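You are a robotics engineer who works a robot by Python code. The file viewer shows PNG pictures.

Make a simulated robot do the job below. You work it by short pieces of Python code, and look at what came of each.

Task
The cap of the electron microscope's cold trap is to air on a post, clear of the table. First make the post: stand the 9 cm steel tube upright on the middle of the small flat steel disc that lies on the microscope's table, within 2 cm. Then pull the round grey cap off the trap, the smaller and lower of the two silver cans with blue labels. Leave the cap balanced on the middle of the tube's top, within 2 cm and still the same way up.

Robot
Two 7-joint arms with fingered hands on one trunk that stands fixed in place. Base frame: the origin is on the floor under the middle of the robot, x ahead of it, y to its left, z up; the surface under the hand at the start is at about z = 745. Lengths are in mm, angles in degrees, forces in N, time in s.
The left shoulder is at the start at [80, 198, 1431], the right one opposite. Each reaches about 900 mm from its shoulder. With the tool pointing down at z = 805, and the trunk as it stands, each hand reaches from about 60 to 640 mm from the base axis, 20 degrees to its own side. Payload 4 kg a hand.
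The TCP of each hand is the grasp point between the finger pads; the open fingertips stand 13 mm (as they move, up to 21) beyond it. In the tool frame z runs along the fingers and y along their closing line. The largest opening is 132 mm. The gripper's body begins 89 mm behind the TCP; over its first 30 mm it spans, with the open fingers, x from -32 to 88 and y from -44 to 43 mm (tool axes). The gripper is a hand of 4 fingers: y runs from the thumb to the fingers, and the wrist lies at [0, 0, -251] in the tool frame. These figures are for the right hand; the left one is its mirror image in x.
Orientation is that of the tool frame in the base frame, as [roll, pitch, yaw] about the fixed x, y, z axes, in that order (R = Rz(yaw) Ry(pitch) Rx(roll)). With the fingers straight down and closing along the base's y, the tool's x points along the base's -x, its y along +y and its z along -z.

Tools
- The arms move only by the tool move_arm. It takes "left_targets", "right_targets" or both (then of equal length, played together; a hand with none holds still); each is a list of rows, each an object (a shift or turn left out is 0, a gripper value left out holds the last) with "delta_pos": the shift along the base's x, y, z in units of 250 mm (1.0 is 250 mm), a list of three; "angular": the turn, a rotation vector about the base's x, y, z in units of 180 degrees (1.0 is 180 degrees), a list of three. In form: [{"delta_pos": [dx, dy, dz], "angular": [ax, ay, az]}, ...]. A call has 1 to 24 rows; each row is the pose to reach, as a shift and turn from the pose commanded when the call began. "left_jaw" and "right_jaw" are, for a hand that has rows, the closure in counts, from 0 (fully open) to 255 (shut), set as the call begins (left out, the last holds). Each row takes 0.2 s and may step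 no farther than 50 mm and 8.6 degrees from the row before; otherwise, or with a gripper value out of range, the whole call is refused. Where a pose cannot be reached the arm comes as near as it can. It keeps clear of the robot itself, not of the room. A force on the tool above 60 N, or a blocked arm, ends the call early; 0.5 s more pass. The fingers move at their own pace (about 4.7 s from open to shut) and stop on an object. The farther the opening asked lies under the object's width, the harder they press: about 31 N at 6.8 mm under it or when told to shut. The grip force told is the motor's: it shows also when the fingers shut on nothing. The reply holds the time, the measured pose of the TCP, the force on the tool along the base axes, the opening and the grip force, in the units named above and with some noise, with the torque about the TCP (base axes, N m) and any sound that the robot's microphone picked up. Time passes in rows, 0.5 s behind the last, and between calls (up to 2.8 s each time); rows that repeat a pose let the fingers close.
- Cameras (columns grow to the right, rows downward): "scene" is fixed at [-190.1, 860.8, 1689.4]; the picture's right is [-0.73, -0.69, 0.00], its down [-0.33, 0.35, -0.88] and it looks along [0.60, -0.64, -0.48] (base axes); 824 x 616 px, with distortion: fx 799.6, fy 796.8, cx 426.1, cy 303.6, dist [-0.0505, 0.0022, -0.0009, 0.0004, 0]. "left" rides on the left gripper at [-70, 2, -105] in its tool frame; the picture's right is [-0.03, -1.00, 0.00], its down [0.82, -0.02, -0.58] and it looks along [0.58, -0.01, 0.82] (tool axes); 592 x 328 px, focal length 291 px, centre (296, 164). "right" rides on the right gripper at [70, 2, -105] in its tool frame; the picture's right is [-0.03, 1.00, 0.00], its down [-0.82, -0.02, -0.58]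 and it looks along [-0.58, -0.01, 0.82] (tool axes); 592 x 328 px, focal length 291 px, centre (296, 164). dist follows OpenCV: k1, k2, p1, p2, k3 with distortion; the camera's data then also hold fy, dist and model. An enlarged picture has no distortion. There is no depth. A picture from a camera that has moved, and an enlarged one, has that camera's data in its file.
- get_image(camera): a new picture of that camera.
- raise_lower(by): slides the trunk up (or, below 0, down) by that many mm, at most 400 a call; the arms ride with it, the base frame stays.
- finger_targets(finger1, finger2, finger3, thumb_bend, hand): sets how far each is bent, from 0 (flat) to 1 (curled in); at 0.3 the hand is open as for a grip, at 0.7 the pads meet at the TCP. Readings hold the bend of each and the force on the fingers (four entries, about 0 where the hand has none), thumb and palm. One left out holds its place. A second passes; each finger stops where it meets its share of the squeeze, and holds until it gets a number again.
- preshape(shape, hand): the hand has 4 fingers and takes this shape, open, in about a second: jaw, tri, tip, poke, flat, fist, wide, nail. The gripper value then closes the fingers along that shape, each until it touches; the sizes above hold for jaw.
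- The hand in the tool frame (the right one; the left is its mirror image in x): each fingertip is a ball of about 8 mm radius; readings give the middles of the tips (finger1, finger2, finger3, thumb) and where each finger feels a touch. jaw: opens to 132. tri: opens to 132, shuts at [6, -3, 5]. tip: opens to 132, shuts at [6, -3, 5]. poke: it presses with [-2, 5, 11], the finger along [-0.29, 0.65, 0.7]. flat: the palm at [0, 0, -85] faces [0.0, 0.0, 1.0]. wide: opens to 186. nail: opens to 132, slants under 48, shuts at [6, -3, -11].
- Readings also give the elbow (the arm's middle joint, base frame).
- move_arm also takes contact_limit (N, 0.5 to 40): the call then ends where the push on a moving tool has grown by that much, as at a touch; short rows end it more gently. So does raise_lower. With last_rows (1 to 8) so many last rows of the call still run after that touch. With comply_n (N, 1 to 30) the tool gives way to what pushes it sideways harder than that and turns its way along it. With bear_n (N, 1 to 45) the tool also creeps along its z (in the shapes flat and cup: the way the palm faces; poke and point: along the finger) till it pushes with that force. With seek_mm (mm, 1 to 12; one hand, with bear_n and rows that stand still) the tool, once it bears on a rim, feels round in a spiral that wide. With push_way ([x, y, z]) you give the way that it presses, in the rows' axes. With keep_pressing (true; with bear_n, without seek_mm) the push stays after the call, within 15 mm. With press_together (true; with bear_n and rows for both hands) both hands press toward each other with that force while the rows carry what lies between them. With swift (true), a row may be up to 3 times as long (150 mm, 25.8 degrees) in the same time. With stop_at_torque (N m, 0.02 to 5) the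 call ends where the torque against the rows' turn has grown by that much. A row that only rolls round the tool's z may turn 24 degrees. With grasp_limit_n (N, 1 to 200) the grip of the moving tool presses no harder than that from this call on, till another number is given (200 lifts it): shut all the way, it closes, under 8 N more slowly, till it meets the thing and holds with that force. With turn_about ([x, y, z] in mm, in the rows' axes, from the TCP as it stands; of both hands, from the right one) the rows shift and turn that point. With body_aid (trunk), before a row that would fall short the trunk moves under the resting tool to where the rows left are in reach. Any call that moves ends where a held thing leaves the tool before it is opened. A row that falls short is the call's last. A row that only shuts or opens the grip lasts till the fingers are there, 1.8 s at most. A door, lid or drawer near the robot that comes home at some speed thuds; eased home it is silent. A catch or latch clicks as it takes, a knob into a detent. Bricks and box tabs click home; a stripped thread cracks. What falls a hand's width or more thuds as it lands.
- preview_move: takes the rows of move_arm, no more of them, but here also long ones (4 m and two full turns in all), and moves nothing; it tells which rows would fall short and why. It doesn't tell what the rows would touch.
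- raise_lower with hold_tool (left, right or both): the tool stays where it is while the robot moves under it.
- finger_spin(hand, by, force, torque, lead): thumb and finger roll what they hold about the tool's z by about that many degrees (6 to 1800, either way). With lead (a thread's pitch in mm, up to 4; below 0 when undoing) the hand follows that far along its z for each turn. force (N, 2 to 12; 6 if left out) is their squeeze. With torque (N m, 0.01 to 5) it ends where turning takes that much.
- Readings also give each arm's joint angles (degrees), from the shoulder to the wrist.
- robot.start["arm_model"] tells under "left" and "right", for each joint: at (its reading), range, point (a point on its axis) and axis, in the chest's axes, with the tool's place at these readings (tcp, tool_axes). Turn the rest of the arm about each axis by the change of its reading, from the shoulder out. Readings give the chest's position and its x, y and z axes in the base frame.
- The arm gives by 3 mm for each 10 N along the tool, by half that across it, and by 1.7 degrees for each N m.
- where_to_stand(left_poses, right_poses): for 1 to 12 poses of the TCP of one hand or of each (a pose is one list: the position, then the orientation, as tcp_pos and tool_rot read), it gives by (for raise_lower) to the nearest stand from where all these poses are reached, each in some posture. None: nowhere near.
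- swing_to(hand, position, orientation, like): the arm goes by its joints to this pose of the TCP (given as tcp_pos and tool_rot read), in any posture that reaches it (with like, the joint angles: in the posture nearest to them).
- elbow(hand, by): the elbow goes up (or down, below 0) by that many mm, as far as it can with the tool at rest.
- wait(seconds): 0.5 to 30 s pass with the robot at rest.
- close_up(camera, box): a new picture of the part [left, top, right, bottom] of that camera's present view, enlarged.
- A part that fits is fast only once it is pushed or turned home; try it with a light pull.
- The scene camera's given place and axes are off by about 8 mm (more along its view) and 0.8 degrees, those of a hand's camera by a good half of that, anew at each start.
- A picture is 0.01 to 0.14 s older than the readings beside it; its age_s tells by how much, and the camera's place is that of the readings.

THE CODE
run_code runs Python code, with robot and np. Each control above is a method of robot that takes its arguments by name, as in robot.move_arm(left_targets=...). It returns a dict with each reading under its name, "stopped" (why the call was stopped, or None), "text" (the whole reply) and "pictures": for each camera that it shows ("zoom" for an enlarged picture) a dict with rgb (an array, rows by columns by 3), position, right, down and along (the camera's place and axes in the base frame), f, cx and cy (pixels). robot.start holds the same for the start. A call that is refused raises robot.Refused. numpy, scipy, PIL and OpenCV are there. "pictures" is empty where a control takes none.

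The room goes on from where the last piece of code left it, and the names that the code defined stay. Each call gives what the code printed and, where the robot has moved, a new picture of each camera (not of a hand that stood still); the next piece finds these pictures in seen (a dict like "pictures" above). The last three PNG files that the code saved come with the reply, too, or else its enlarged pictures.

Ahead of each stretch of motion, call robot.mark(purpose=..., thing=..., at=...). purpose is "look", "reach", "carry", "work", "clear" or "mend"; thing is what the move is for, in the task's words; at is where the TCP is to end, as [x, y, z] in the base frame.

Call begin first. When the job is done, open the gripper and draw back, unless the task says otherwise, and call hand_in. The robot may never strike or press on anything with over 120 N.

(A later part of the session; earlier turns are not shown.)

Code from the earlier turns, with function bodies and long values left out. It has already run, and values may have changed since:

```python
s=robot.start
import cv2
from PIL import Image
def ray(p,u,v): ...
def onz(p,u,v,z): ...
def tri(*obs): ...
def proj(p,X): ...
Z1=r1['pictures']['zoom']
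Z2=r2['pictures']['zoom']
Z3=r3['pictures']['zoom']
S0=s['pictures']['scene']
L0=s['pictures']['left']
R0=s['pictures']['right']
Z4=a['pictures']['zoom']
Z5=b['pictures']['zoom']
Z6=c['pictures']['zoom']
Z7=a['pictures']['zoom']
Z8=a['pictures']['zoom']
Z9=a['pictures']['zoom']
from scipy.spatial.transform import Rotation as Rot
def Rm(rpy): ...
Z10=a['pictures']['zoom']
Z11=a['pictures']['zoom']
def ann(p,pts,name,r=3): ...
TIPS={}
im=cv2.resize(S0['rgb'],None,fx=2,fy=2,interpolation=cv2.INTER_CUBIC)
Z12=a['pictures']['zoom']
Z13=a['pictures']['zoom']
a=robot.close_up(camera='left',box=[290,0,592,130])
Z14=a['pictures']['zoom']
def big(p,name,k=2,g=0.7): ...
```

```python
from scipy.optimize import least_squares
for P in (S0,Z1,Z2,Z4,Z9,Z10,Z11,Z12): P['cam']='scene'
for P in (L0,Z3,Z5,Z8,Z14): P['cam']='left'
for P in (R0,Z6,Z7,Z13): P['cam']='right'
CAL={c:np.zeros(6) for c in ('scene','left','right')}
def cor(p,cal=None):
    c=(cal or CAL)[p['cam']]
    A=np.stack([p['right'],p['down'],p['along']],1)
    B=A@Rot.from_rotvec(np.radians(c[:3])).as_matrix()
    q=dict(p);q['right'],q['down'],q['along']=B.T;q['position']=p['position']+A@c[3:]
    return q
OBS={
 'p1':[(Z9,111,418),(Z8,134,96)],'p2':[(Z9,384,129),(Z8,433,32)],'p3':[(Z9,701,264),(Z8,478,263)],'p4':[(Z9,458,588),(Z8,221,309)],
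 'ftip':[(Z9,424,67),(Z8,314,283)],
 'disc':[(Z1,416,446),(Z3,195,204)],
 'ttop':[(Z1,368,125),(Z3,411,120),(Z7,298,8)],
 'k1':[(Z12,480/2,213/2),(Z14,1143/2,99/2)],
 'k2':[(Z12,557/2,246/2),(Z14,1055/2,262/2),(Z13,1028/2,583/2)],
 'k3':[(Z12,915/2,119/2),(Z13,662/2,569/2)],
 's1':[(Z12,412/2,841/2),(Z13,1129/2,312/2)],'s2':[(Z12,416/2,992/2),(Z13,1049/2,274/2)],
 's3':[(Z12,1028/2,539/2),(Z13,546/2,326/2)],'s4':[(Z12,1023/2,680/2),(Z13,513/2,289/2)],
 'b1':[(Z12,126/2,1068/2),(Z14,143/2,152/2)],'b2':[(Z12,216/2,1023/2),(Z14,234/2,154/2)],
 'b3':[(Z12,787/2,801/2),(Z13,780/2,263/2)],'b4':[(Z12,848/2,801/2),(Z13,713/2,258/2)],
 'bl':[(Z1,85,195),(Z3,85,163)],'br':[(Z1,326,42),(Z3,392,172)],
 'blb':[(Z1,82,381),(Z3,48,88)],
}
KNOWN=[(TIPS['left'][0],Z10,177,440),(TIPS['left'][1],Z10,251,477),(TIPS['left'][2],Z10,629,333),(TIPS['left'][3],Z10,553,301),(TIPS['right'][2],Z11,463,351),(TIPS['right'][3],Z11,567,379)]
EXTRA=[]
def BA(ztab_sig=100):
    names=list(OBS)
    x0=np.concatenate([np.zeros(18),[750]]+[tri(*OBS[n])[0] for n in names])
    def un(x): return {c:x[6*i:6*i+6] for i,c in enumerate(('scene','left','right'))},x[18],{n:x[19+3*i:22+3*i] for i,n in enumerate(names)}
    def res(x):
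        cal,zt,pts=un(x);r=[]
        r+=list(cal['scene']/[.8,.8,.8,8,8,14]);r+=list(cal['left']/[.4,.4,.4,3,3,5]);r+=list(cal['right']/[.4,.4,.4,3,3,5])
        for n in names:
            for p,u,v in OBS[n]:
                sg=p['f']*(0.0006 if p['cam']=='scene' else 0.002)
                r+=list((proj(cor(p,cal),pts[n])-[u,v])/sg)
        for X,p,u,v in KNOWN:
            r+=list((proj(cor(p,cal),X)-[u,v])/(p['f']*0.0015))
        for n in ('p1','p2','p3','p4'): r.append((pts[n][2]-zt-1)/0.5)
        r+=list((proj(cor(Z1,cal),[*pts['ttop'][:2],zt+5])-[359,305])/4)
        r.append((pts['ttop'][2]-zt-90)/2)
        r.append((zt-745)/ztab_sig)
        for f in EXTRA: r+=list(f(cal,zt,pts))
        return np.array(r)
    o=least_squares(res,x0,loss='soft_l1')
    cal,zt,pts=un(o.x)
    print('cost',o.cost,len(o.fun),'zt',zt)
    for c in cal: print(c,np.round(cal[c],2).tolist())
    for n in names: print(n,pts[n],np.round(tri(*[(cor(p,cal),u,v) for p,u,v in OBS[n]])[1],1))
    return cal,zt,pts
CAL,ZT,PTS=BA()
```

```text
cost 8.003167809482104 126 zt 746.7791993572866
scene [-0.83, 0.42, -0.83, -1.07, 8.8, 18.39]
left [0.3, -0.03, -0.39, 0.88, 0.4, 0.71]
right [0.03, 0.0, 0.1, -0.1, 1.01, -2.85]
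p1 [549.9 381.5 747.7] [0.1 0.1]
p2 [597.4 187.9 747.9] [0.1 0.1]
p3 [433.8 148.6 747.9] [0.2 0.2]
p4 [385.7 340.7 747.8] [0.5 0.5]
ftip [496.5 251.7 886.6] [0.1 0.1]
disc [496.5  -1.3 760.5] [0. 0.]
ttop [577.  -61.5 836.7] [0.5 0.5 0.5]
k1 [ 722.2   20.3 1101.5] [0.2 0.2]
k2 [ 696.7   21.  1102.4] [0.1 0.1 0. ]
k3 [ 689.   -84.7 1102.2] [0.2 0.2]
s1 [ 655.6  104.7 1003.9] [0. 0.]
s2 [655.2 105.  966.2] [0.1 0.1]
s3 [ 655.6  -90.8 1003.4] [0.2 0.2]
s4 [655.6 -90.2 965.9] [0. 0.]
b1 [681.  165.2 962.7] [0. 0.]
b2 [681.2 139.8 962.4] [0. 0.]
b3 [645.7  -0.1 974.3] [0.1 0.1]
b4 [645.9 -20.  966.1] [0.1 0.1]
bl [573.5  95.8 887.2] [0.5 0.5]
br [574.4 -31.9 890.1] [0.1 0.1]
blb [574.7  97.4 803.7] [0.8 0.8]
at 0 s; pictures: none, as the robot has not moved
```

```python
CAL,ZT,PTS=BA(2)
def fitc(obs,z0,fixz=None,c0=None):
    def res(x):
        z=x[3] if fixz is None else fixz
        return [np.linalg.norm(onz(cor(p),u,v,z)[:2]-x[:2])-x[2] for p,u,v in obs]
    P=np.array([onz(cor(p),u,v,z0) for p,u,v in obs])
    o=least_squares(res,[*P[:,:2].mean(0),30,z0]);return o.x,np.round(o.fun,1)
print('tube top flange',fitc([(Z1,419,126),(Z1,368,97),(Z1,368,156),(Z1,400,149),(Z1,335,148)],836,836))
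print('tube bore',fitc([(Z1,340,126),(Z1,396,126),(Z1,368,110),(Z1,368,143)],836,836))
print('tube body', np.linalg.norm(onz(cor(Z1),330,240,780)-onz(cor(Z1),395,240,780)))
print('boss',fitc([(Z1,374,446),(Z1,459,446),(Z1,416,418),(Z1,416,475)],760,760))
print('disc',fitc([(Z1,343,463),(Z1,487,463),(Z1,416,512),(Z1,365,497),(Z1,467,497)],752,752))
capS=[(Z4,133,250),(Z4,643,255),(Z4,380,128),(Z4,190,170),(Z4,580,173)]
capL=[(Z5,80,0),(Z5,130,75),(Z5,195,133),(Z5,270,161),(Z5,340,162),(Z5,405,137),(Z5,452,85),(Z5,477,5)]
print('cap',fitc(capS+capL,1080))
capS2=[(Z4,135,270),(Z4,641,275),(Z4,385,387),(Z4,210,349),(Z4,560,358)]
print('cap low',fitc(capS2+capL,1080))
```

```text
cost 8.09387668026538 126 zt 745.4145808850155
scene [-0.87, 0.38, -0.84, -0.2, 8.04, 16.98]
left [0.34, -0.01, -0.41, 0.96, 0.05, 0.76]
right [0.01, -0.06, 0.08, -0.5, 1.04, -2.78]
p1 [550.1 381.5 746.3] [0. 0.]
p2 [597.7 187.6 746.5] [0.1 0.1]
p3 [433.9 148.1 746.6] [0.2 0.2]
p4 [385.6 340.5 746.4] [0.5 0.5]
ftip [496.7 251.5 885.6] [0.1 0.1]
disc [496.7  -2.  759.1] [0. 0.]
ttop [577.4 -62.2 835.5] [0.6 0.5 0.5]
k1 [ 722.6   19.9 1101. ] [0.2 0.2]
k2 [ 697.1   20.6 1101.8] [0.1 0.1 0. ]
k3 [ 689.4  -85.2 1101.7] [0.2 0.2]
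s1 [ 656.   104.3 1003.2] [0. 0.]
s2 [655.7 104.6 965.3] [0.1 0.1]
s3 [ 656.   -91.3 1002.7] [0.2 0.2]
s4 [656.  -90.8 965.1] [0. 0.]
b1 [681.4 165.  961.9] [0. 0.]
b2 [681.6 139.5 961.6] [0. 0.]
b3 [646.2  -0.6 973.5] [0.1 0.1]
b4 [646.3 -20.5 965.3] [0.1 0.1]
bl [573.8  95.4 886.2] [0.4 0.4]
br [574.7 -32.6 889.1] [0.1 0.1]
blb [575.   97.  802.5] [0.8 0.8]
tube top flange (array([576. , -60.6,  19.6, 836. ]), array([ 0.4, -0.1,  0.2, -0.5,  0.1]))
tube bore (array([575.5, -60.5,  10.9, 836. ]), array([-0.1, -0.1,  0.1,  0.1]))
tube body 25.66215942496214
boss (array([495.8,  -1.2,  16.1, 760. ]), array([-0.2, -0.2,  0.2,  0.2]))
disc (array([496. ,  -0.7,  27. , 752. ]), array([-0.3,  0.4,  0.3,  0.2, -0.6]))
cap (array([ 739.1,  259. ,   43.8, 1116.3]), array([-2.5,  2.8,  0.7,  2.4, -3. ,  0.2,  0.1,  0.4, -0.4, -0.6, -0.1,
        0.1, -0.2]))
cap low (array([ 743.5,  273.5,   57.4, 1078.5]), array([ 24.4,  24.9, -31.6, -11.5,  -5.8,  -4.5,  -2.1,   0.7,   1.3,
         1.8,   2.3,   1.3,  -1.1]))
at 0 s; pictures: none, as the robot has not moved
```

```python
a=robot.close_up(camera='scene',box=[195,245,300,320]);Z15=a['pictures']['zoom'];Z15['cam']='scene'
big(Z15,'a.png',2,0.5);big(Z5,'b.png',2,0.7)
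a=robot.close_up(camera='scene',box=[435,375,500,480]);Z16=a['pictures']['zoom'];Z16['cam']='scene'
big(Z16,'c.png',2,0.7)
```

```text
at 0 s; pictures: a.png, b.png, c.png
```

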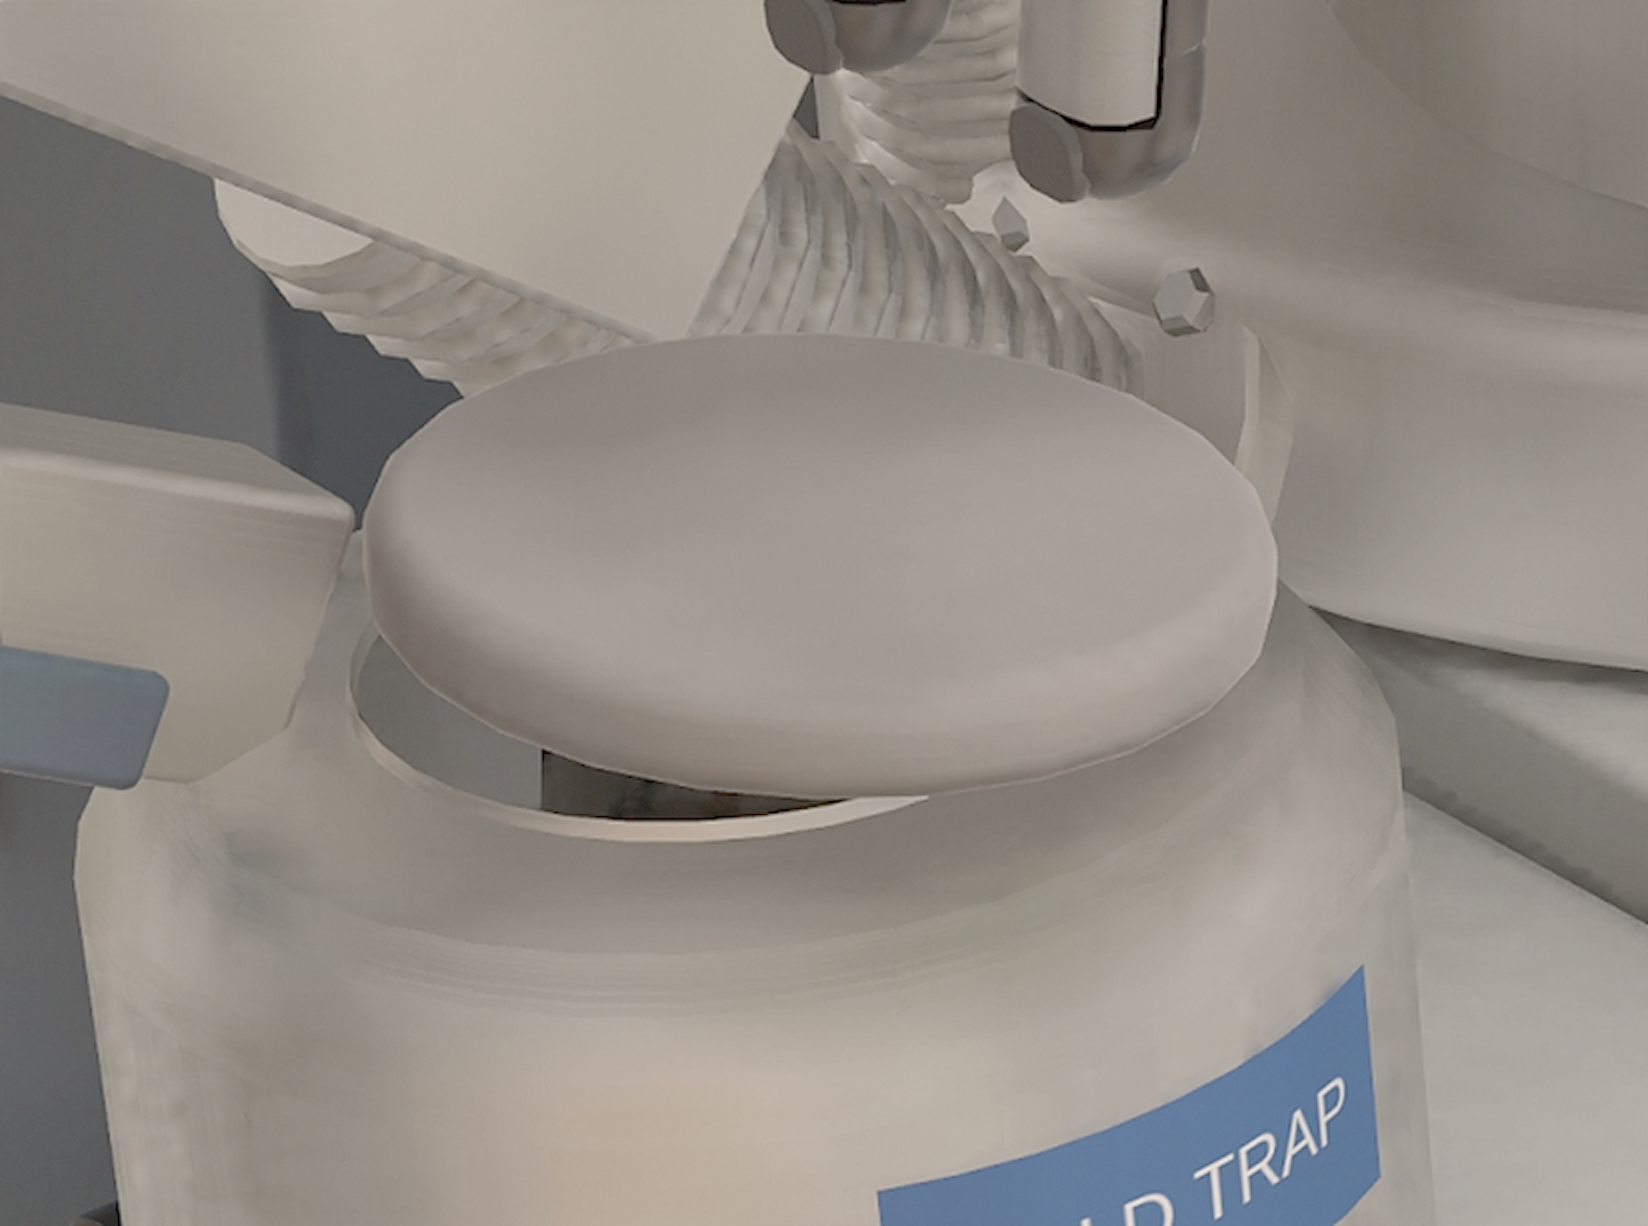

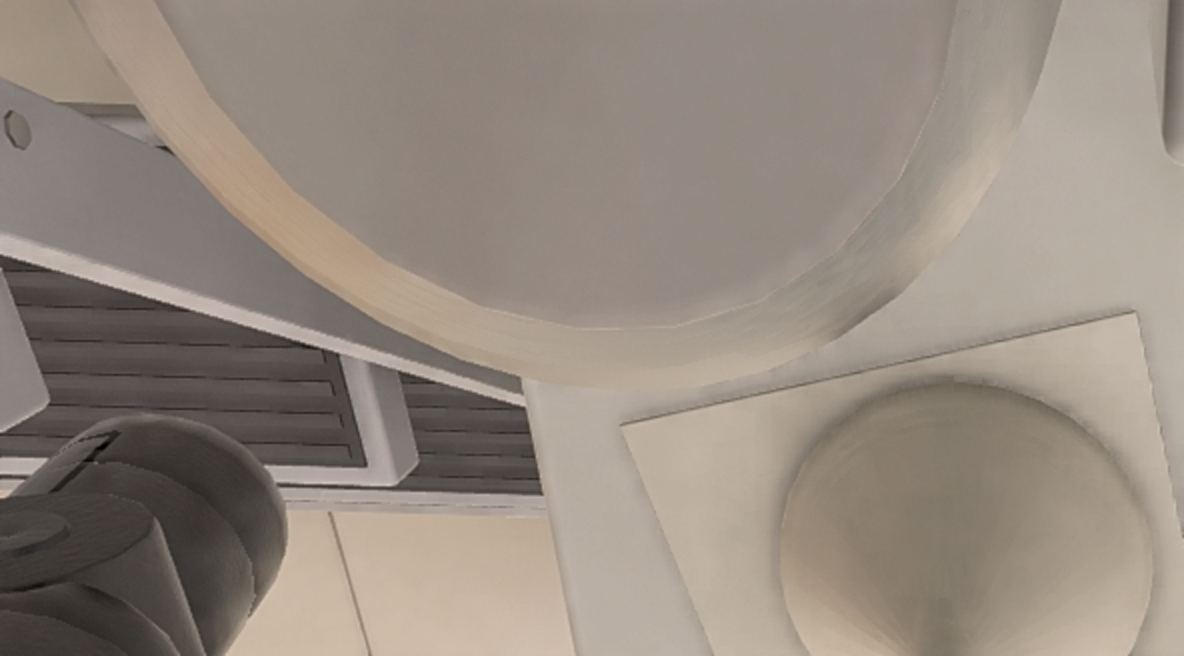

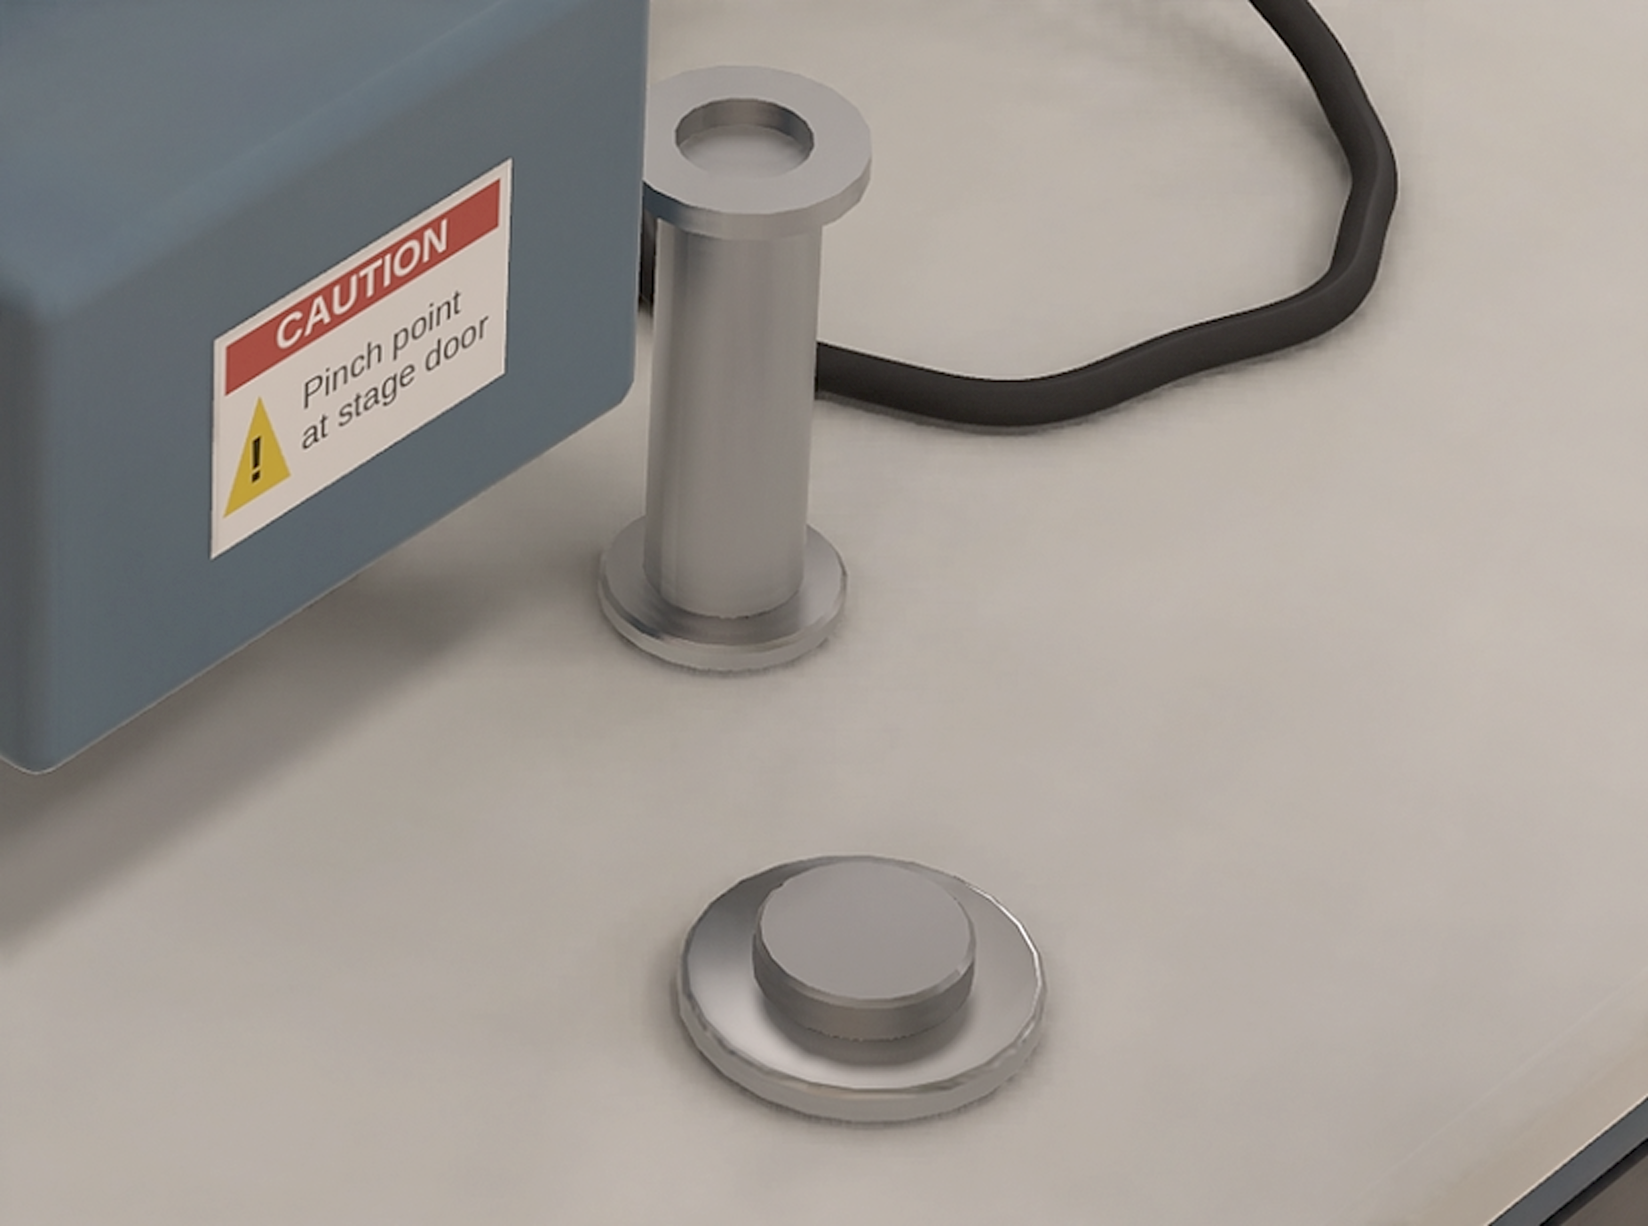

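```python
a=robot.close_up(camera='scene',box=[10,100,300,320]);Z17=a['pictures']['zoom'];Z17['cam']='scene'
big(Z17,'a.png',2,0.6)
from scipy.optimize import minimize_scalar
def sil(p,u,v,c,R,h,r):
    # least signed distance of a ray to a rounded disc
    o,d=ray(cor(p),u,v);t0=(np.array(c)-o)@d
    def f(t):
        X=o+t*d-c;a=np.hypot(X[0],X[1])-(R-r);b=abs(X[2])-max(h/2-r,0)
        return np.hypot(max(a,0),max(b,0))+min(max(a,b),0)-r
    return minimize_scalar(f,bounds=(t0-120,t0+120),method='bounded',options={'xatol':1e-4}).fun
cs=[(Z15,u/2,v/2) for u,v in [(363,540),(385,465),(460,400),(590,352),(770,333),(950,345),(1120,392),(1245,480),(1277,560),(1261,655),(1150,742),(1000,785),(850,797),(690,786),(540,745),(420,680),(375,615)]]
cl=[(Z5,u/2,v/2) for u,v in [(157,0),(210,97),(295,192),(385,262),(480,305),(580,327),(675,326),(765,299),(843,248),(900,178),(942,88),(957,0)]]
o=least_squares(lambda x:[sil(p,u,v,x[:3],x[3],x[4],x[5]) for p,u,v in cs+cl],[739,259,1112,44,13,5],diff_step=1e-5)
print(o.x,np.round(o.fun,1));CAP=o.x.copy()
for z in (1085,1090,1095,1100):
    print('neck',fitc([(Z15,u/2,v/2) for u,v in [(349,690),(375,760),(470,815),(600,839),(760,838),(925,800),(362,635)]],z,z)[0])
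```

```text
[ 737.8  258.1 1114.4   42.2    8.1   -5. ] [ 0.2  1.3  1.6  1.1 -0.3 -1.5 -2.3 -1.2  1.   1.9  1.9  1.  -0.  -1.
 -2.  -1.9 -0.4  0.9  1.   0.5  0.2 -0.4 -0.8 -0.8 -0.6 -0.1  0.2  0.3
  0. ]
neck [ 773.7  246.1   37.8 1085. ]
neck [ 765.6  251.2   37.5 1090. ]
neck [ 757.5  256.4   37.2 1095. ]
neck [ 749.3  261.5   36.8 1100. ]
at 0 s; pictures: a.png
```

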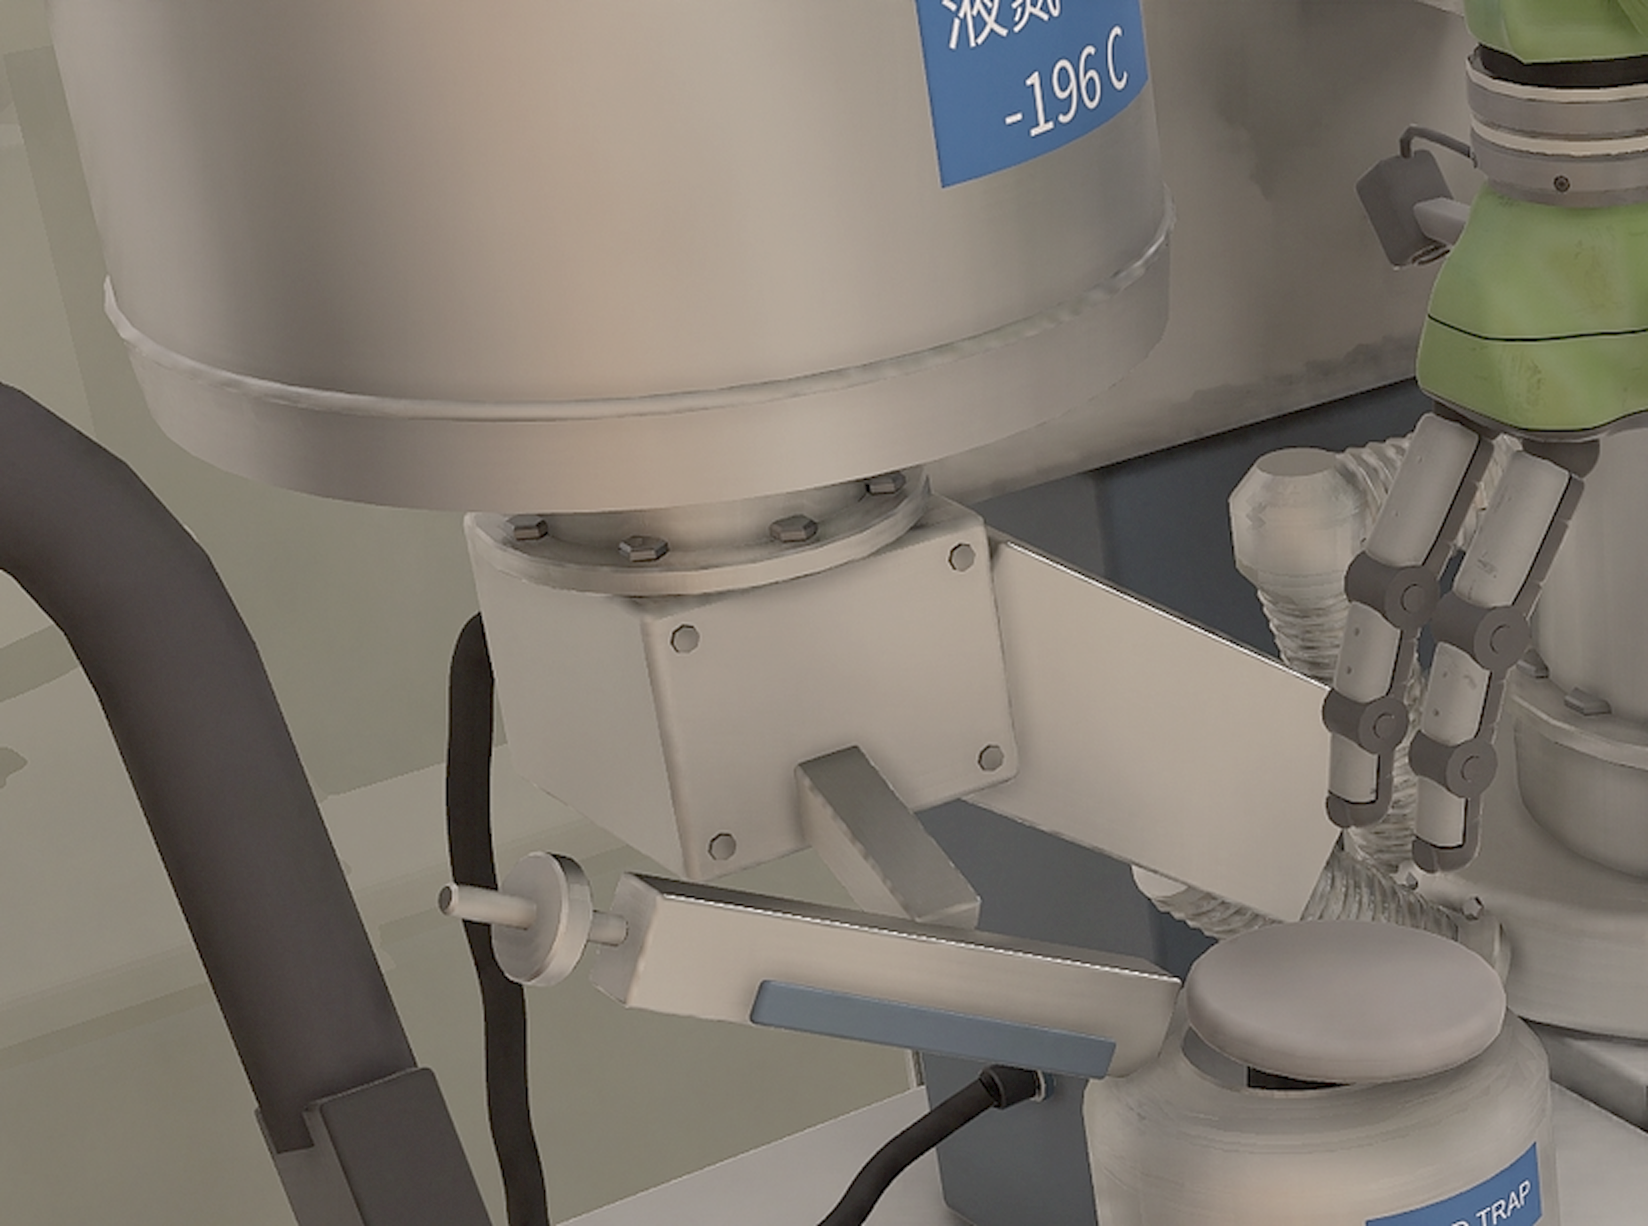

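```python
def silT(p,u,v,c,R,h,r,tx=0,ty=0):
    o,d=ray(cor(p),u,v);Q=Rot.from_rotvec(np.radians([tx,ty,0])).as_matrix()
    o=Q.T@(o-c);d=Q.T@d;t0=-o@d
    def f(t):
        X=o+t*d;a=np.hypot(X[0],X[1])-(R-r);b=abs(X[2])-max(h/2-r,0)
        return np.hypot(max(a,0),max(b,0))+min(max(a,b),0)-r
    return minimize_scalar(f,bounds=(t0-200,t0+200),method='bounded',options={'xatol':1e-6}).fun
def jac(f,h=0.02):
    return lambda x:np.stack([(np.array(f(x+h*e))-np.array(f(x-h*e)))/(2*h) for e in np.eye(len(x))],1)
f=lambda x:[silT(p,u,v,x[:3],*x[3:]) for p,u,v in cs+cl]+[(x[5]-4)/3]
o=least_squares(f,[739,259,1112,44,13,4,0,0],jac=jac(f))
print(o.x,np.round(o.fun,1));CAP=o.x.copy()
# can body
cb=[(Z2,251,220),(Z2,270,360),(Z2,291,515),(Z2,524,210),(Z2,535,370),(Z2,545,495),(Z2,400,579),(Z2,330,566),(Z2,500,555)]+[(Z5,u/2,v/2) for u,v in [(72,0),(160,143),(300,272),(460,358),(620,387),(790,362),(900,298),(1000,170),(1062,5)]]
f=lambda x:[silT(p,u,v,x[:3],x[3],x[4],4) for p,u,v in cb]
o=least_squares(f,[745,262,990,64,190],jac=jac(f));print('can',o.x,np.round(o.fun,1))
def onx(p,u,v,x):
    o,d=ray(p,u,v); return o+d*(x-o[0])/d[0]
C17=cor(Z17)
print('screws',[onz(C17,u/2,v/2,1230) for u,v in [(684,638),(961,556)]])
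for x in (770,790,810,830):
    print(x,'rail',[onx(C17,u/2,v/2,x) for u,v in [(1178,982),(1135,1075),(665,897),(630,1005),(920,922)]])
for x in (830,850,870,890):
    print(x,'block',[onx(C17,u/2,v/2,x) for u,v in [(684,638),(961,556),(721,846),(990,757),(800,765)]])
for z in (1260,1280,1300,1320,1340):
    print('dewar',fitc([(Z17,u/2,v/2) for u,v in [(108,295),(200,372),(500,408),(800,382),(1100,295),(1172,215)]],z,z))
print('column',fitc([(Z12,u/2,v/2) for u,v in [(0,548),(200,545),(400,515),(460,495),(683,170)]]+[(Z2,500,168)],1020,1020))
```

```text
[ 737.9  257.8 1113.9   42.6   12.9    4.     7.2   -2.2] [ 0.2 -0.1 -0.2 -0.  -0.   0.1  0.2  0.2  0.7  0.6 -0.  -0.1 -0.1  0.1
 -0.1  0.1 -0.2  0.   0.3  0.1  0.2 -0.2 -0.4 -0.3 -0.2 -0.1 -0.2 -0.1
 -0.5  0. ]
can [ 742.2  266.9 1004.8   62.7  177.5] [-0.3 -0.1  0.3  0.6 -0.3 -0.2 -0.3  0.1  0.3 -0.4  0.6  0.2 -0.  -0.6
 -0.   0.2 -0.1  0. ]
screws [array([ 830.3,  382.6, 1230. ]), array([ 830.3,  302.5, 1230. ])]
770 rail [array([ 770. ,  289.4, 1119. ]), array([ 770. ,  306.2, 1096.4]), array([ 770. ,  427.1, 1192.8]), array([ 770. ,  441. , 1167.9]), array([ 770. ,  361.7, 1162.8])]
790 rail [array([ 790. ,  277.6, 1107.3]), array([ 790. ,  294.7, 1084.3]), array([ 790. ,  418.2, 1182.6]), array([ 790. ,  432.3, 1157.3]), array([ 790. ,  351.4, 1152.1])]
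810 rail [array([ 810. ,  265.8, 1095.7]), array([ 810. ,  283.2, 1072.1]), array([ 810. ,  409.3, 1172.5]), array([ 810. ,  423.7, 1146.7]), array([ 810. ,  341.1, 1141.3])]
830 rail [array([ 830. ,  253.9, 1084. ]), array([ 830. ,  271.8, 1060. ]), array([ 830. ,  400.3, 1162.4]), array([ 830.,  415., 1136.]), array([ 830. ,  330.8, 1130.6])]
830 block [array([ 830. ,  382.7, 1230.1]), array([ 830. ,  302.7, 1230.1]), array([ 830. ,  382.9, 1171.3]), array([ 830. ,  302.8, 1171.3]), array([ 830. ,  357.5, 1186.4])]
850 block [array([ 850. ,  373.4, 1221.3]), array([ 850. ,  291.8, 1221.4]), array([ 850. ,  373.6, 1161.3]), array([ 850. ,  291.9, 1161.4]), array([ 850. ,  347.7, 1176.8])]
870 block [array([ 870. ,  364.1, 1212.6]), array([ 870. ,  280.9, 1212.6]), array([ 870. ,  364.3, 1151.4]), array([ 870. ,  281. , 1151.4]), array([ 870. ,  337.9, 1167.1])]
890 block [array([ 890. ,  354.8, 1203.8]), array([ 890. ,  270. , 1203.8]), array([ 890. ,  355. , 1141.5]), array([ 890. ,  270.2, 1141.5]), array([ 890. ,  328.1, 1157.5])]
dewar (array([1048.8,  266.4,  150.4, 1260. ]), array([-0.1,  0.5, -0.3, -0.9,  1.5, -0.8]))
dewar (array([ 989.4,  294.7,  143.1, 1280. ]), array([-0.1,  0.4, -0.2, -0.8,  1.4, -0.7]))
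dewar (array([ 930. ,  323. ,  135.9, 1300. ]), array([-0.1,  0.4, -0.2, -0.8,  1.4, -0.7]))
dewar (array([ 870.5,  351.3,  128.6, 1320. ]), array([-0.1,  0.4, -0.2, -0.7,  1.3, -0.7]))
dewar (array([ 811.1,  379.6,  121.4, 1340. ]), array([-0.1,  0.4, -0.2, -0.7,  1.2, -0.6]))
column (array([ 888.1,  -15. ,  148.8, 1020. ]), array([-0.6, -0.4,  1. , -0.3, -0.1,  0.4]))
at 0 s; pictures: none, as the robot has not moved
```

```python
def side(a,t):
    a,t=np.radians([a,t]);z=np.array([np.cos(a)*np.cos(t),np.sin(a)*np.cos(t),-np.sin(t)])
    x=np.array([np.cos(a)*np.sin(t),np.sin(a)*np.sin(t),np.cos(t)]);return np.stack([x,np.cross(z,x),z],1)
def rpy(R): return Rot.from_matrix(R).as_euler('xyz',degrees=True).tolist()
def pose(p,R): return [float(v) for v in p]+rpy(R)
def rv(v): return Rot.from_rotvec(np.radians(v)).as_matrix()
RG=side(78,12)
TUBE=np.array([576.5,-61,835.]);DISC=np.array([496.2,-1.5,759.])
G=np.array([576.5,-61,798.])-4*RG[:,2]
def capR(az,t,tilt=(0,0)):
    a=np.radians(az);w=np.array([np.cos(a),np.sin(a),0]);z=np.array([0,0,-1.])
    R=np.stack([w,np.cross(z,w),z],1)@rv([0,t,0])
    return rv([tilt[0],tilt[1],0])@R
RC=capR(30,11,CAP[6:8]);print(np.round(RC,2).tolist(),CAP[:3]-251*RC[:,2])
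rp=[pose(G,RG),pose(G-90*RG[:,2],RG),pose([496,-5,813],RG),pose([496,-5,830],RG)]
print(robot.where_to_stand(right_poses=rp)['text'])
lp=[list(s['left_tcp_pos'])+list(s['left_tool_rot']),pose(CAP[:3],RC),pose(CAP[:3]+[0,-10,100],RC),pose([496,-1,900],capR(0,11))]
print(robot.where_to_stand(right_poses=rp,left_poses=[[float(v) for v in p] for p in lp])['text'])
print(robot.where_to_stand(left_poses=[[float(v) for v in p] for p in lp])['text'])
print(np.degrees(Rot.from_matrix(RG@Rm(s['right_tool_rot']).T).as_rotvec()))
```

```text
[[0.84, 0.5, 0.2], [0.46, -0.86, 0.22], [0.28, -0.09, -0.96]] [ 687.3  203.3 1353.6]
by: -400.0
by: None
by: 0.0
[ 68.   55.2 -84. ]
at 0 s; pictures: scene
```

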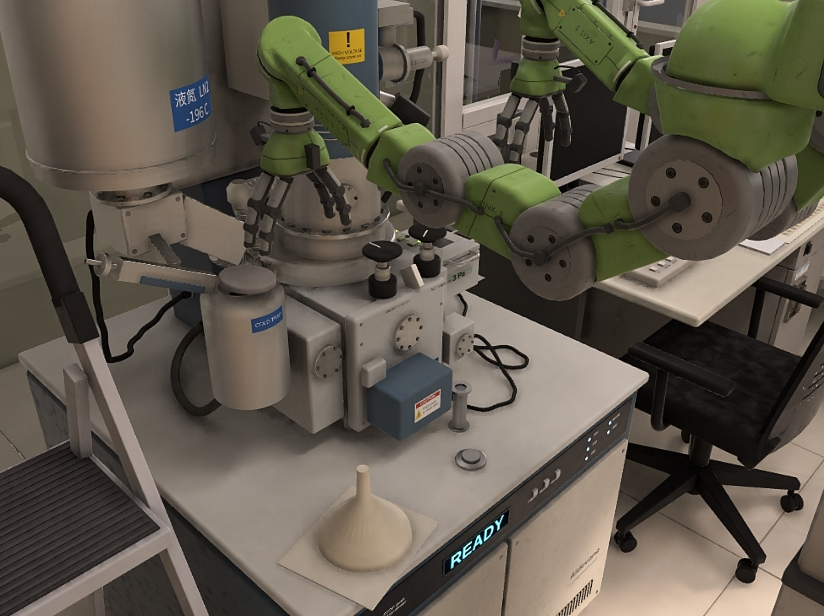

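```python
AM=s['arm_model'];CH=np.array(s['chest position']);CA=np.array(s['chest axes']).T
def rod(a,t):
    K=np.array([[0,-a[2],a[1]],[a[2],0,-a[0]],[-a[1],a[0],0]]);return np.eye(3)+np.sin(t)*K+(1-np.cos(t))*K@K
def fk(h,q,dz=0,full=False):
    m=AM[h];R=np.eye(3);t=np.zeros(3);pts=[]
    for i in range(7):
        a=np.array(m['axis'][i]);a=a/np.linalg.norm(a);p=np.array(m['point'][i]);pts.append(R@p+t)
        Q=rod(a,np.radians(q[i]-m['at'][i]));t=R@(p-Q@p)+t;R=R@Q
    o=CH+[0,0,dz]
    P=CA@(R@np.array(m['tcp'])+t)+o;T=CA@R@np.array(m['tool_axes']).T
    if full: return P,T,np.array(pts)@CA.T+o
    return P,T
def ik(h,P,T,q0,dz=0,w=0.01):
    lo,hi=np.array(AM[h]['range']).T;q0=np.clip(q0,lo+.1,hi-.1)
    def f(q):
        p,t=fk(h,q,dz);return np.concatenate([p-P,3*np.degrees(Rot.from_matrix(t@T.T).as_rotvec()),w*(q-q0)])
    o=least_squares(f,q0,bounds=(lo,hi),max_nfev=60);return o.x,np.linalg.norm(o.fun[:6])
print(fk('right',s['right_joint angles'])[0],fk('left',s['left_joint angles'])[0])
rng=np.random.default_rng(0)
for dz in (-150,-200,-300):
  for nm,P in (('G',G),('pre',G-90*RG[:,2]),('put',np.array([496,-5,813.]))):
    lo,hi=np.array(AM['right']['range']).T
    sol=sorted([ik('right',P,RG,rng.uniform(lo,hi),dz) for i in range(6)],key=lambda x:x[1])
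    print(dz,nm,[(q.round(0).tolist(),round(e,1)) for q,e in sol[:2]])
for p in rp: print(robot.where_to_stand(right_poses=[p])['text'])
```

```text
[ 584.  -239.7 1247.1] [ 676.   196.8 1198.7]
-150 G [([4.0, 11.0, -12.0, 96.0, -146.0, 80.0, -172.0], np.float64(100.2)), ([4.0, 11.0, -12.0, 96.0, -146.0, 80.0, -172.0], np.float64(100.2))]
-150 pre [([24.0, 25.0, 30.0, 2.0, 111.0, -115.0, 4.0], np.float64(0.0)), ([15.0, 9.0, -12.0, 102.0, -149.0, 90.0, -172.0], np.float64(119.5))]
-150 put [([7.0, -7.0, 32.0, 51.0, 110.0, -99.0, 17.0], np.float64(0.0)), ([7.0, -1.0, 17.0, 62.0, 110.0, -100.0, 21.0], np.float64(0.0))]
-200 G [([14.0, 11.0, 47.0, 8.0, 111.0, -105.0, 9.0], np.float64(0.0)), ([14.0, 16.0, 16.0, 47.0, 113.0, -108.0, 23.0], np.float64(0.0))]
-200 pre [([24.0, 14.0, 27.0, 38.0, -147.0, 124.0, 123.0], np.float64(0.0)), ([24.0, 13.0, 51.0, 2.0, -146.0, 118.0, 114.0], np.float64(0.0))]
-200 put [([7.0, -9.0, 31.0, 65.0, 110.0, -102.0, 29.0], np.float64(0.0)), ([7.0, -20.0, 83.0, 2.0, 110.0, -97.0, 5.0], np.float64(0.0))]
-300 G [([14.0, 12.0, 17.0, 69.0, -139.0, 114.0, 151.0], np.float64(0.0)), ([14.0, 17.0, 7.0, 76.0, 116.0, -115.0, 48.0], np.float64(0.0))]
-300 pre [([24.0, 1.0, 74.0, 7.0, -148.0, 124.0, 125.0], np.float64(0.0)), ([24.0, 13.0, 21.0, 67.0, 128.0, -131.0, 56.0], np.float64(0.0))]
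-300 put [([7.0, -25.0, 62.0, 59.0, 111.0, -105.0, 40.0], np.float64(0.0)), ([7.0, 6.0, -0.0, 104.0, -138.0, 109.0, 165.0], np.float64(0.0))]
by: -400.0
by: -400.0
by: -200.0
by: -200.0
at 0 s; pictures: scene
```

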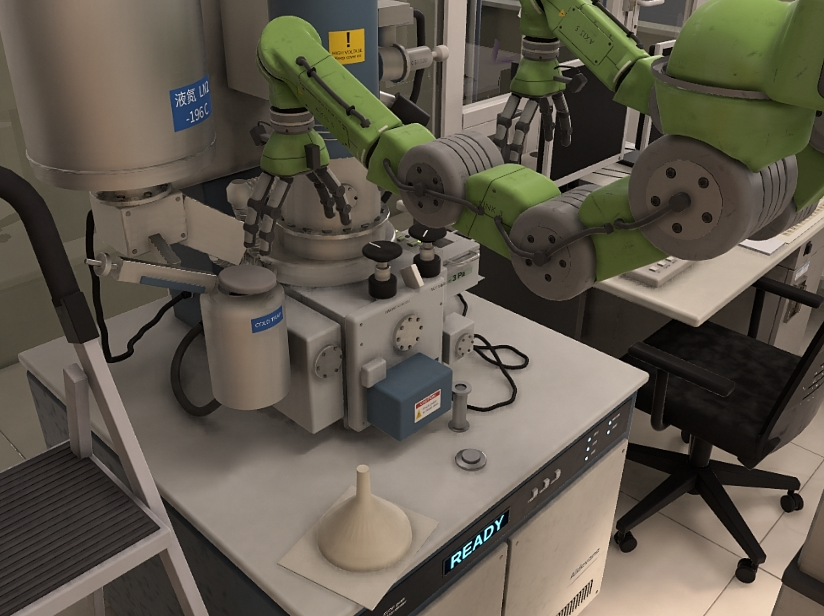

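```python
qR0=np.array(s['right_joint angles']);qL0=np.array(s['left_joint angles'])
dz=-180
PRE=G-70*RG[:,2]+[0,0,20]
qp,e=ik('right',PRE,RG,[24,14,27,38,115,-120,20],dz);print(PRE,qp,e)
P0=fk('right',qR0,dz)[0]
for t in np.linspace(0,1,13):
    P,T,pts=fk('right',qR0+(qp-qR0)*t,dz,True);d=(PRE-P0)/np.linalg.norm(PRE-P0)
    print(round(t,2),P,pts[5],np.round(T[:,2],2).tolist(),round(np.linalg.norm(np.cross(P-P0,d))))
print('lock handle',tri((cor(Z12),1245/2,275/2),(cor(R0),644/2.5,380/2.5)),tri((cor(Z12),1070/2,355/2),(cor(R0),755/2.5,378/2.5)))
print('tray corner',tri((cor(Z12),1357/2,482/2),(cor(R0),546/2.5,340/2.5)))
print('table corner',onz(cor(S0),649,374,745),'desk corner',onz(cor(S0),698,321,745))
print('cables',[onz(cor(S0),u/2,v/2,749) for u,v in [(965,820),(1030,790),(1056,720),(936,815)]])
```

```text
[ 561.5 -131.8  833.4] [  22.    12.6   28.5   37.1  116.9 -119.9   27.1] 0.0003764519159487373
0.0 [ 584.  -239.7 1067.1] [ 583.2 -239.5 1318.4] [0.0, -0.0, -1.0] 0
0.08 [ 605.8 -333.3 1046.3] [ 594.5 -253.5 1284.4] [0.05, -0.32, -0.95] 96
0.17 [ 640.4 -412.  1046.8] [ 602.7 -267.8 1249.1] [0.15, -0.57, -0.81] 173
0.25 [ 685.3 -466.4 1060.8] [ 607.7 -282.  1212.8] [0.31, -0.73, -0.61] 228
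0.33 [ 735.4 -491.  1079.4] [ 609.5 -296.  1175.8] [0.5, -0.78, -0.38] 264
0.42 [ 783.  -484.3 1094.1] [ 607.9 -309.6 1138.4] [0.7, -0.7, -0.18] 282
0.5 [ 820.  -449.3 1098. ] [ 603.1 -322.4 1100.7] [0.86, -0.51, -0.01] 287
0.58 [ 838.4 -392.8 1086.8] [ 595.1 -334.3 1063.1] [0.97, -0.23, 0.09] 279
0.67 [ 832.2 -324.2 1059.1] [ 583.9 -345.  1025.9] [0.99, 0.08, 0.13] 258
0.75 [ 798.6 -254.2 1016.3] [ 569.7 -354.4  989.3] [0.91, 0.4, 0.11] 220
0.83 [ 738.6 -193.4  961.6] [ 552.6 -362.1  953.5] [0.74, 0.67, 0.03] 164
0.92 [ 657.  -150.6  899.2] [ 532.7 -368.1  918.9] [0.49, 0.87, -0.08] 90
1.0 [ 561.5 -131.8  833.4] [ 510.4 -372.3  885.6] [0.2, 0.96, -0.21] 0
lock handle (array([ 770.6, -306.2,  959.7]), [0.36091025464741033, 0.3609102546472122]) (array([ 770.6, -235.1,  960.3]), [0.3185385382074805, 0.31853853820740424])
tray corner (array([ 800.3, -398.2,  851.7]), [0.26237922501169686, 0.2623792250117223])
table corner [ 409.4 -468.4  745. ] desk corner [ 438.5 -744.8  745. ]
cables [array([ 574.2, -127. ,  749. ]), array([ 559.9, -209.6,  749. ]), array([ 617.8, -328.7,  749. ]), array([ 599.2, -113.5,  749. ])]
at 0 s; pictures: none, as the robot has not moved
```

```python
def row(dp,R=np.eye(3)): return {'delta_pos':[float(v)/250 for v in dp],'angular':[float(v)/np.pi for v in Rot.from_matrix(R).as_rotvec()]}
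PR=np.array(s['right_tcp_pos'])+[0,0,dz];RR=Rm(s['right_tool_rot'])
w=Rot.from_matrix(RG@RR.T).as_rotvec()
rows=[row((PRE-PR)*t,Rot.from_rotvec(w*t).as_matrix()) for t in np.linspace(0,1,17)[1:]]
r=robot.preview_move(right_targets=rows);print(r['text']);print(r.keys())
```

```text
right hand would fall short: row 2, 3, 4, 12, 13, 14, 15, 16 (row 2: joint 4, 6 at its end (1 is at the shoulder); short by 15.0 mm and 8.0 degrees; another posture of the arm reaches the last pose; with body_aid the robot looks for a place from which the rows are in reach)
right fingertips at the last pose, as now bent (base frame): [[633.0, -137.0, 1031.0], [632.0, -145.0, 996.0], [487.0, -114.0, 996.0], [489.0, -107.0, 1031.0]]
dict_keys(['stopped', 'text', 'right hand would fall short', 'right fingertips at the last pose, as now bent (base frame)', 'pictures'])
at 0 s; pictures: scene
```

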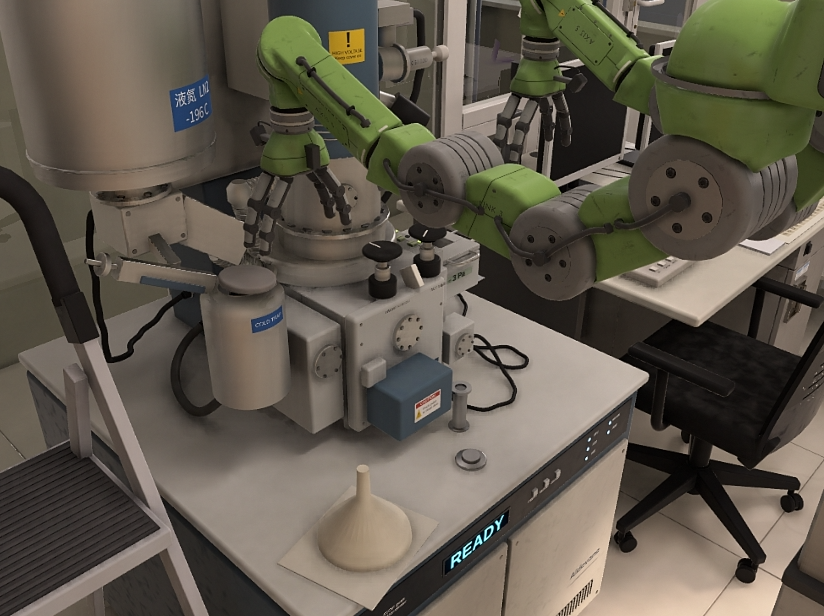

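```python
from scipy.optimize import minimize
lo,hi=np.array(AM['right']['range']).T
def jpath(qs,n=10):
    out=[qs[0]]
    for a,b in zip(qs[:-1],qs[1:]): out+=[a+(b-a)*t for t in np.linspace(0,1,n+1)[1:]]
    return np.array(out)
def cost(qv):
    Q=jpath([qR0,qv,qp],7);F=[fk('right',q,dz,True) for q in Q]
    P=np.array([f[0] for f in F]);W=np.array([f[2][5] for f in F])
    ang=[np.degrees(Rot.from_matrix(a[1]@b[1].T).magnitude()) for a,b in zip(F[:-1],F[1:])]
    return np.linalg.norm(np.diff(P,axis=0),axis=1).sum()+0.5*np.linalg.norm(np.diff(W,axis=0),axis=1).sum()+2*sum(ang)+0.02*(np.maximum(P[:,0]-620,0)**2).sum()+0.05*(np.maximum(850-P[:-1,2],0)**2).sum()
o=minimize(cost,[8,-10,50,55,140,0,20],bounds=list(zip(lo+10,hi-10)),method='L-BFGS-B',options={'maxiter':60})
qv=o.x;print(qv,o.fun)
Q=jpath([qR0,qv,qp],12)
for q in Q[::2]:
    P,T,pts=fk('right',q,dz,True);print(P,pts[5],pts[2],pts[3],np.round(T[:,2],2).tolist(),np.round(T[:,0],2).tolist())
P00,T00=fk('right',qR0,dz)
rows=[row(fk('right',q,dz)[0]-P00,fk('right',q,dz)[1]@T00.T) for q in Q[1:]]
print(robot.preview_move(right_targets=rows)['text'])
```

```text
[ -4.2 -56.   79.7  63.4 118.1  14.2  27. ] 1476.074291856122
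[ 584.  -239.7 1067.1] [ 583.2 -239.5 1318.4] [ 160.4 -204.7 1103.8] [ 298.4 -216.1 1205.5] [0.0, -0.0, -1.0] [-1.0, 0.0, -0.0]
[ 587.2 -304.5  998.6] [ 576.4 -226.  1237.1] [ 122.2 -200.5 1088.2] [ 282.  -209.5 1150.5] [0.04, -0.31, -0.95] [-0.97, -0.22, 0.03]
[ 600.6 -349.   955.2] [ 553.2 -212.4 1160.7] [  81.2 -198.1 1082.6] [ 251.9 -203.3 1101. ] [0.19, -0.54, -0.82] [-0.89, -0.44, 0.09]
[ 618.4 -362.4  931.2] [ 515.2 -199.9 1092.8] [  40.  -197.9 1087.2] [ 209.7 -198.6 1060.6] [0.41, -0.65, -0.64] [-0.74, -0.64, 0.17]
[ 630.1 -340.3  921. ] [ 465.2 -189.6 1036.3] [   1.2 -199.7 1101.8] [ 158.1 -196.3 1031.9] [0.66, -0.6, -0.46] [-0.54, -0.8, 0.27]
[ 623.7 -285.1  920.2] [ 406.5 -182.4  993.8] [ -32.8 -203.3 1125.4] [ 100.4 -197.  1017.1] [0.86, -0.41, -0.29] [-0.29, -0.88, 0.38]
[ 589.3 -206.1  926.4] [ 342.8 -178.6  966.4] [ -59.8 -208.2 1156.6] [  40.6 -200.8 1017.4] [0.98, -0.11, -0.16] [-0.02, -0.88, 0.48]
[ 620.  -171.7  932.7] [ 370.3 -198.8  938. ] [ -38.8 -197.7 1130.9] [  68.7 -198.   996.9] [0.99, 0.11, -0.02] [0.1, -0.77, 0.63]
[ 635.7 -137.   929.7] [ 400.2 -223.4  914.7] [ -12.5 -190.8 1109.9] [ 101.3 -199.8  981.5] [0.94, 0.34, 0.06] [0.18, -0.62, 0.77]
[ 636.4 -109.3  916.4] [ 431.1 -253.1  897.3] [  17.7 -188.4 1094.5] [ 136.6 -207.   972. ] [0.82, 0.57, 0.08] [0.21, -0.42, 0.88]
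[622.8 -95.9 893.7] [ 461.  -288.   886.4] [  49.9 -191.2 1085.3] [ 172.9 -220.2  969. ] [0.64, 0.76, 0.03] [0.2, -0.21, 0.96]
[ 597.  -102.2  864.7] [ 488.1 -328.   882.5] [  82.2 -199.1 1082.6] [ 208.1 -239.1  972.8] [0.43, 0.9, -0.07] [0.14, 0.01, 0.99]
[ 561.5 -131.8  833.4] [ 510.4 -372.3  885.6] [ 112.9 -211.7 1086.6] [ 240.4 -263.2  983.6] [0.2, 0.96, -0.21] [0.04, 0.2, 0.98]
right hand would fall short: row 18, 19, 20, 21, 22, 23, 24 (row 18: joint 5 at its end (1 is at the shoulder); short by 5.0 mm and 117.0 degrees; another posture of the arm reaches the last pose; with body_aid the robot looks for a place from which the rows are in reach)
right fingertips at the last pose, as now bent (base frame): [[639.0, -138.0, 1028.0], [638.0, -145.0, 993.0], [493.0, -114.0, 993.0], [494.0, -107.0, 1028.0]]
at 0 s; pictures: scene
```

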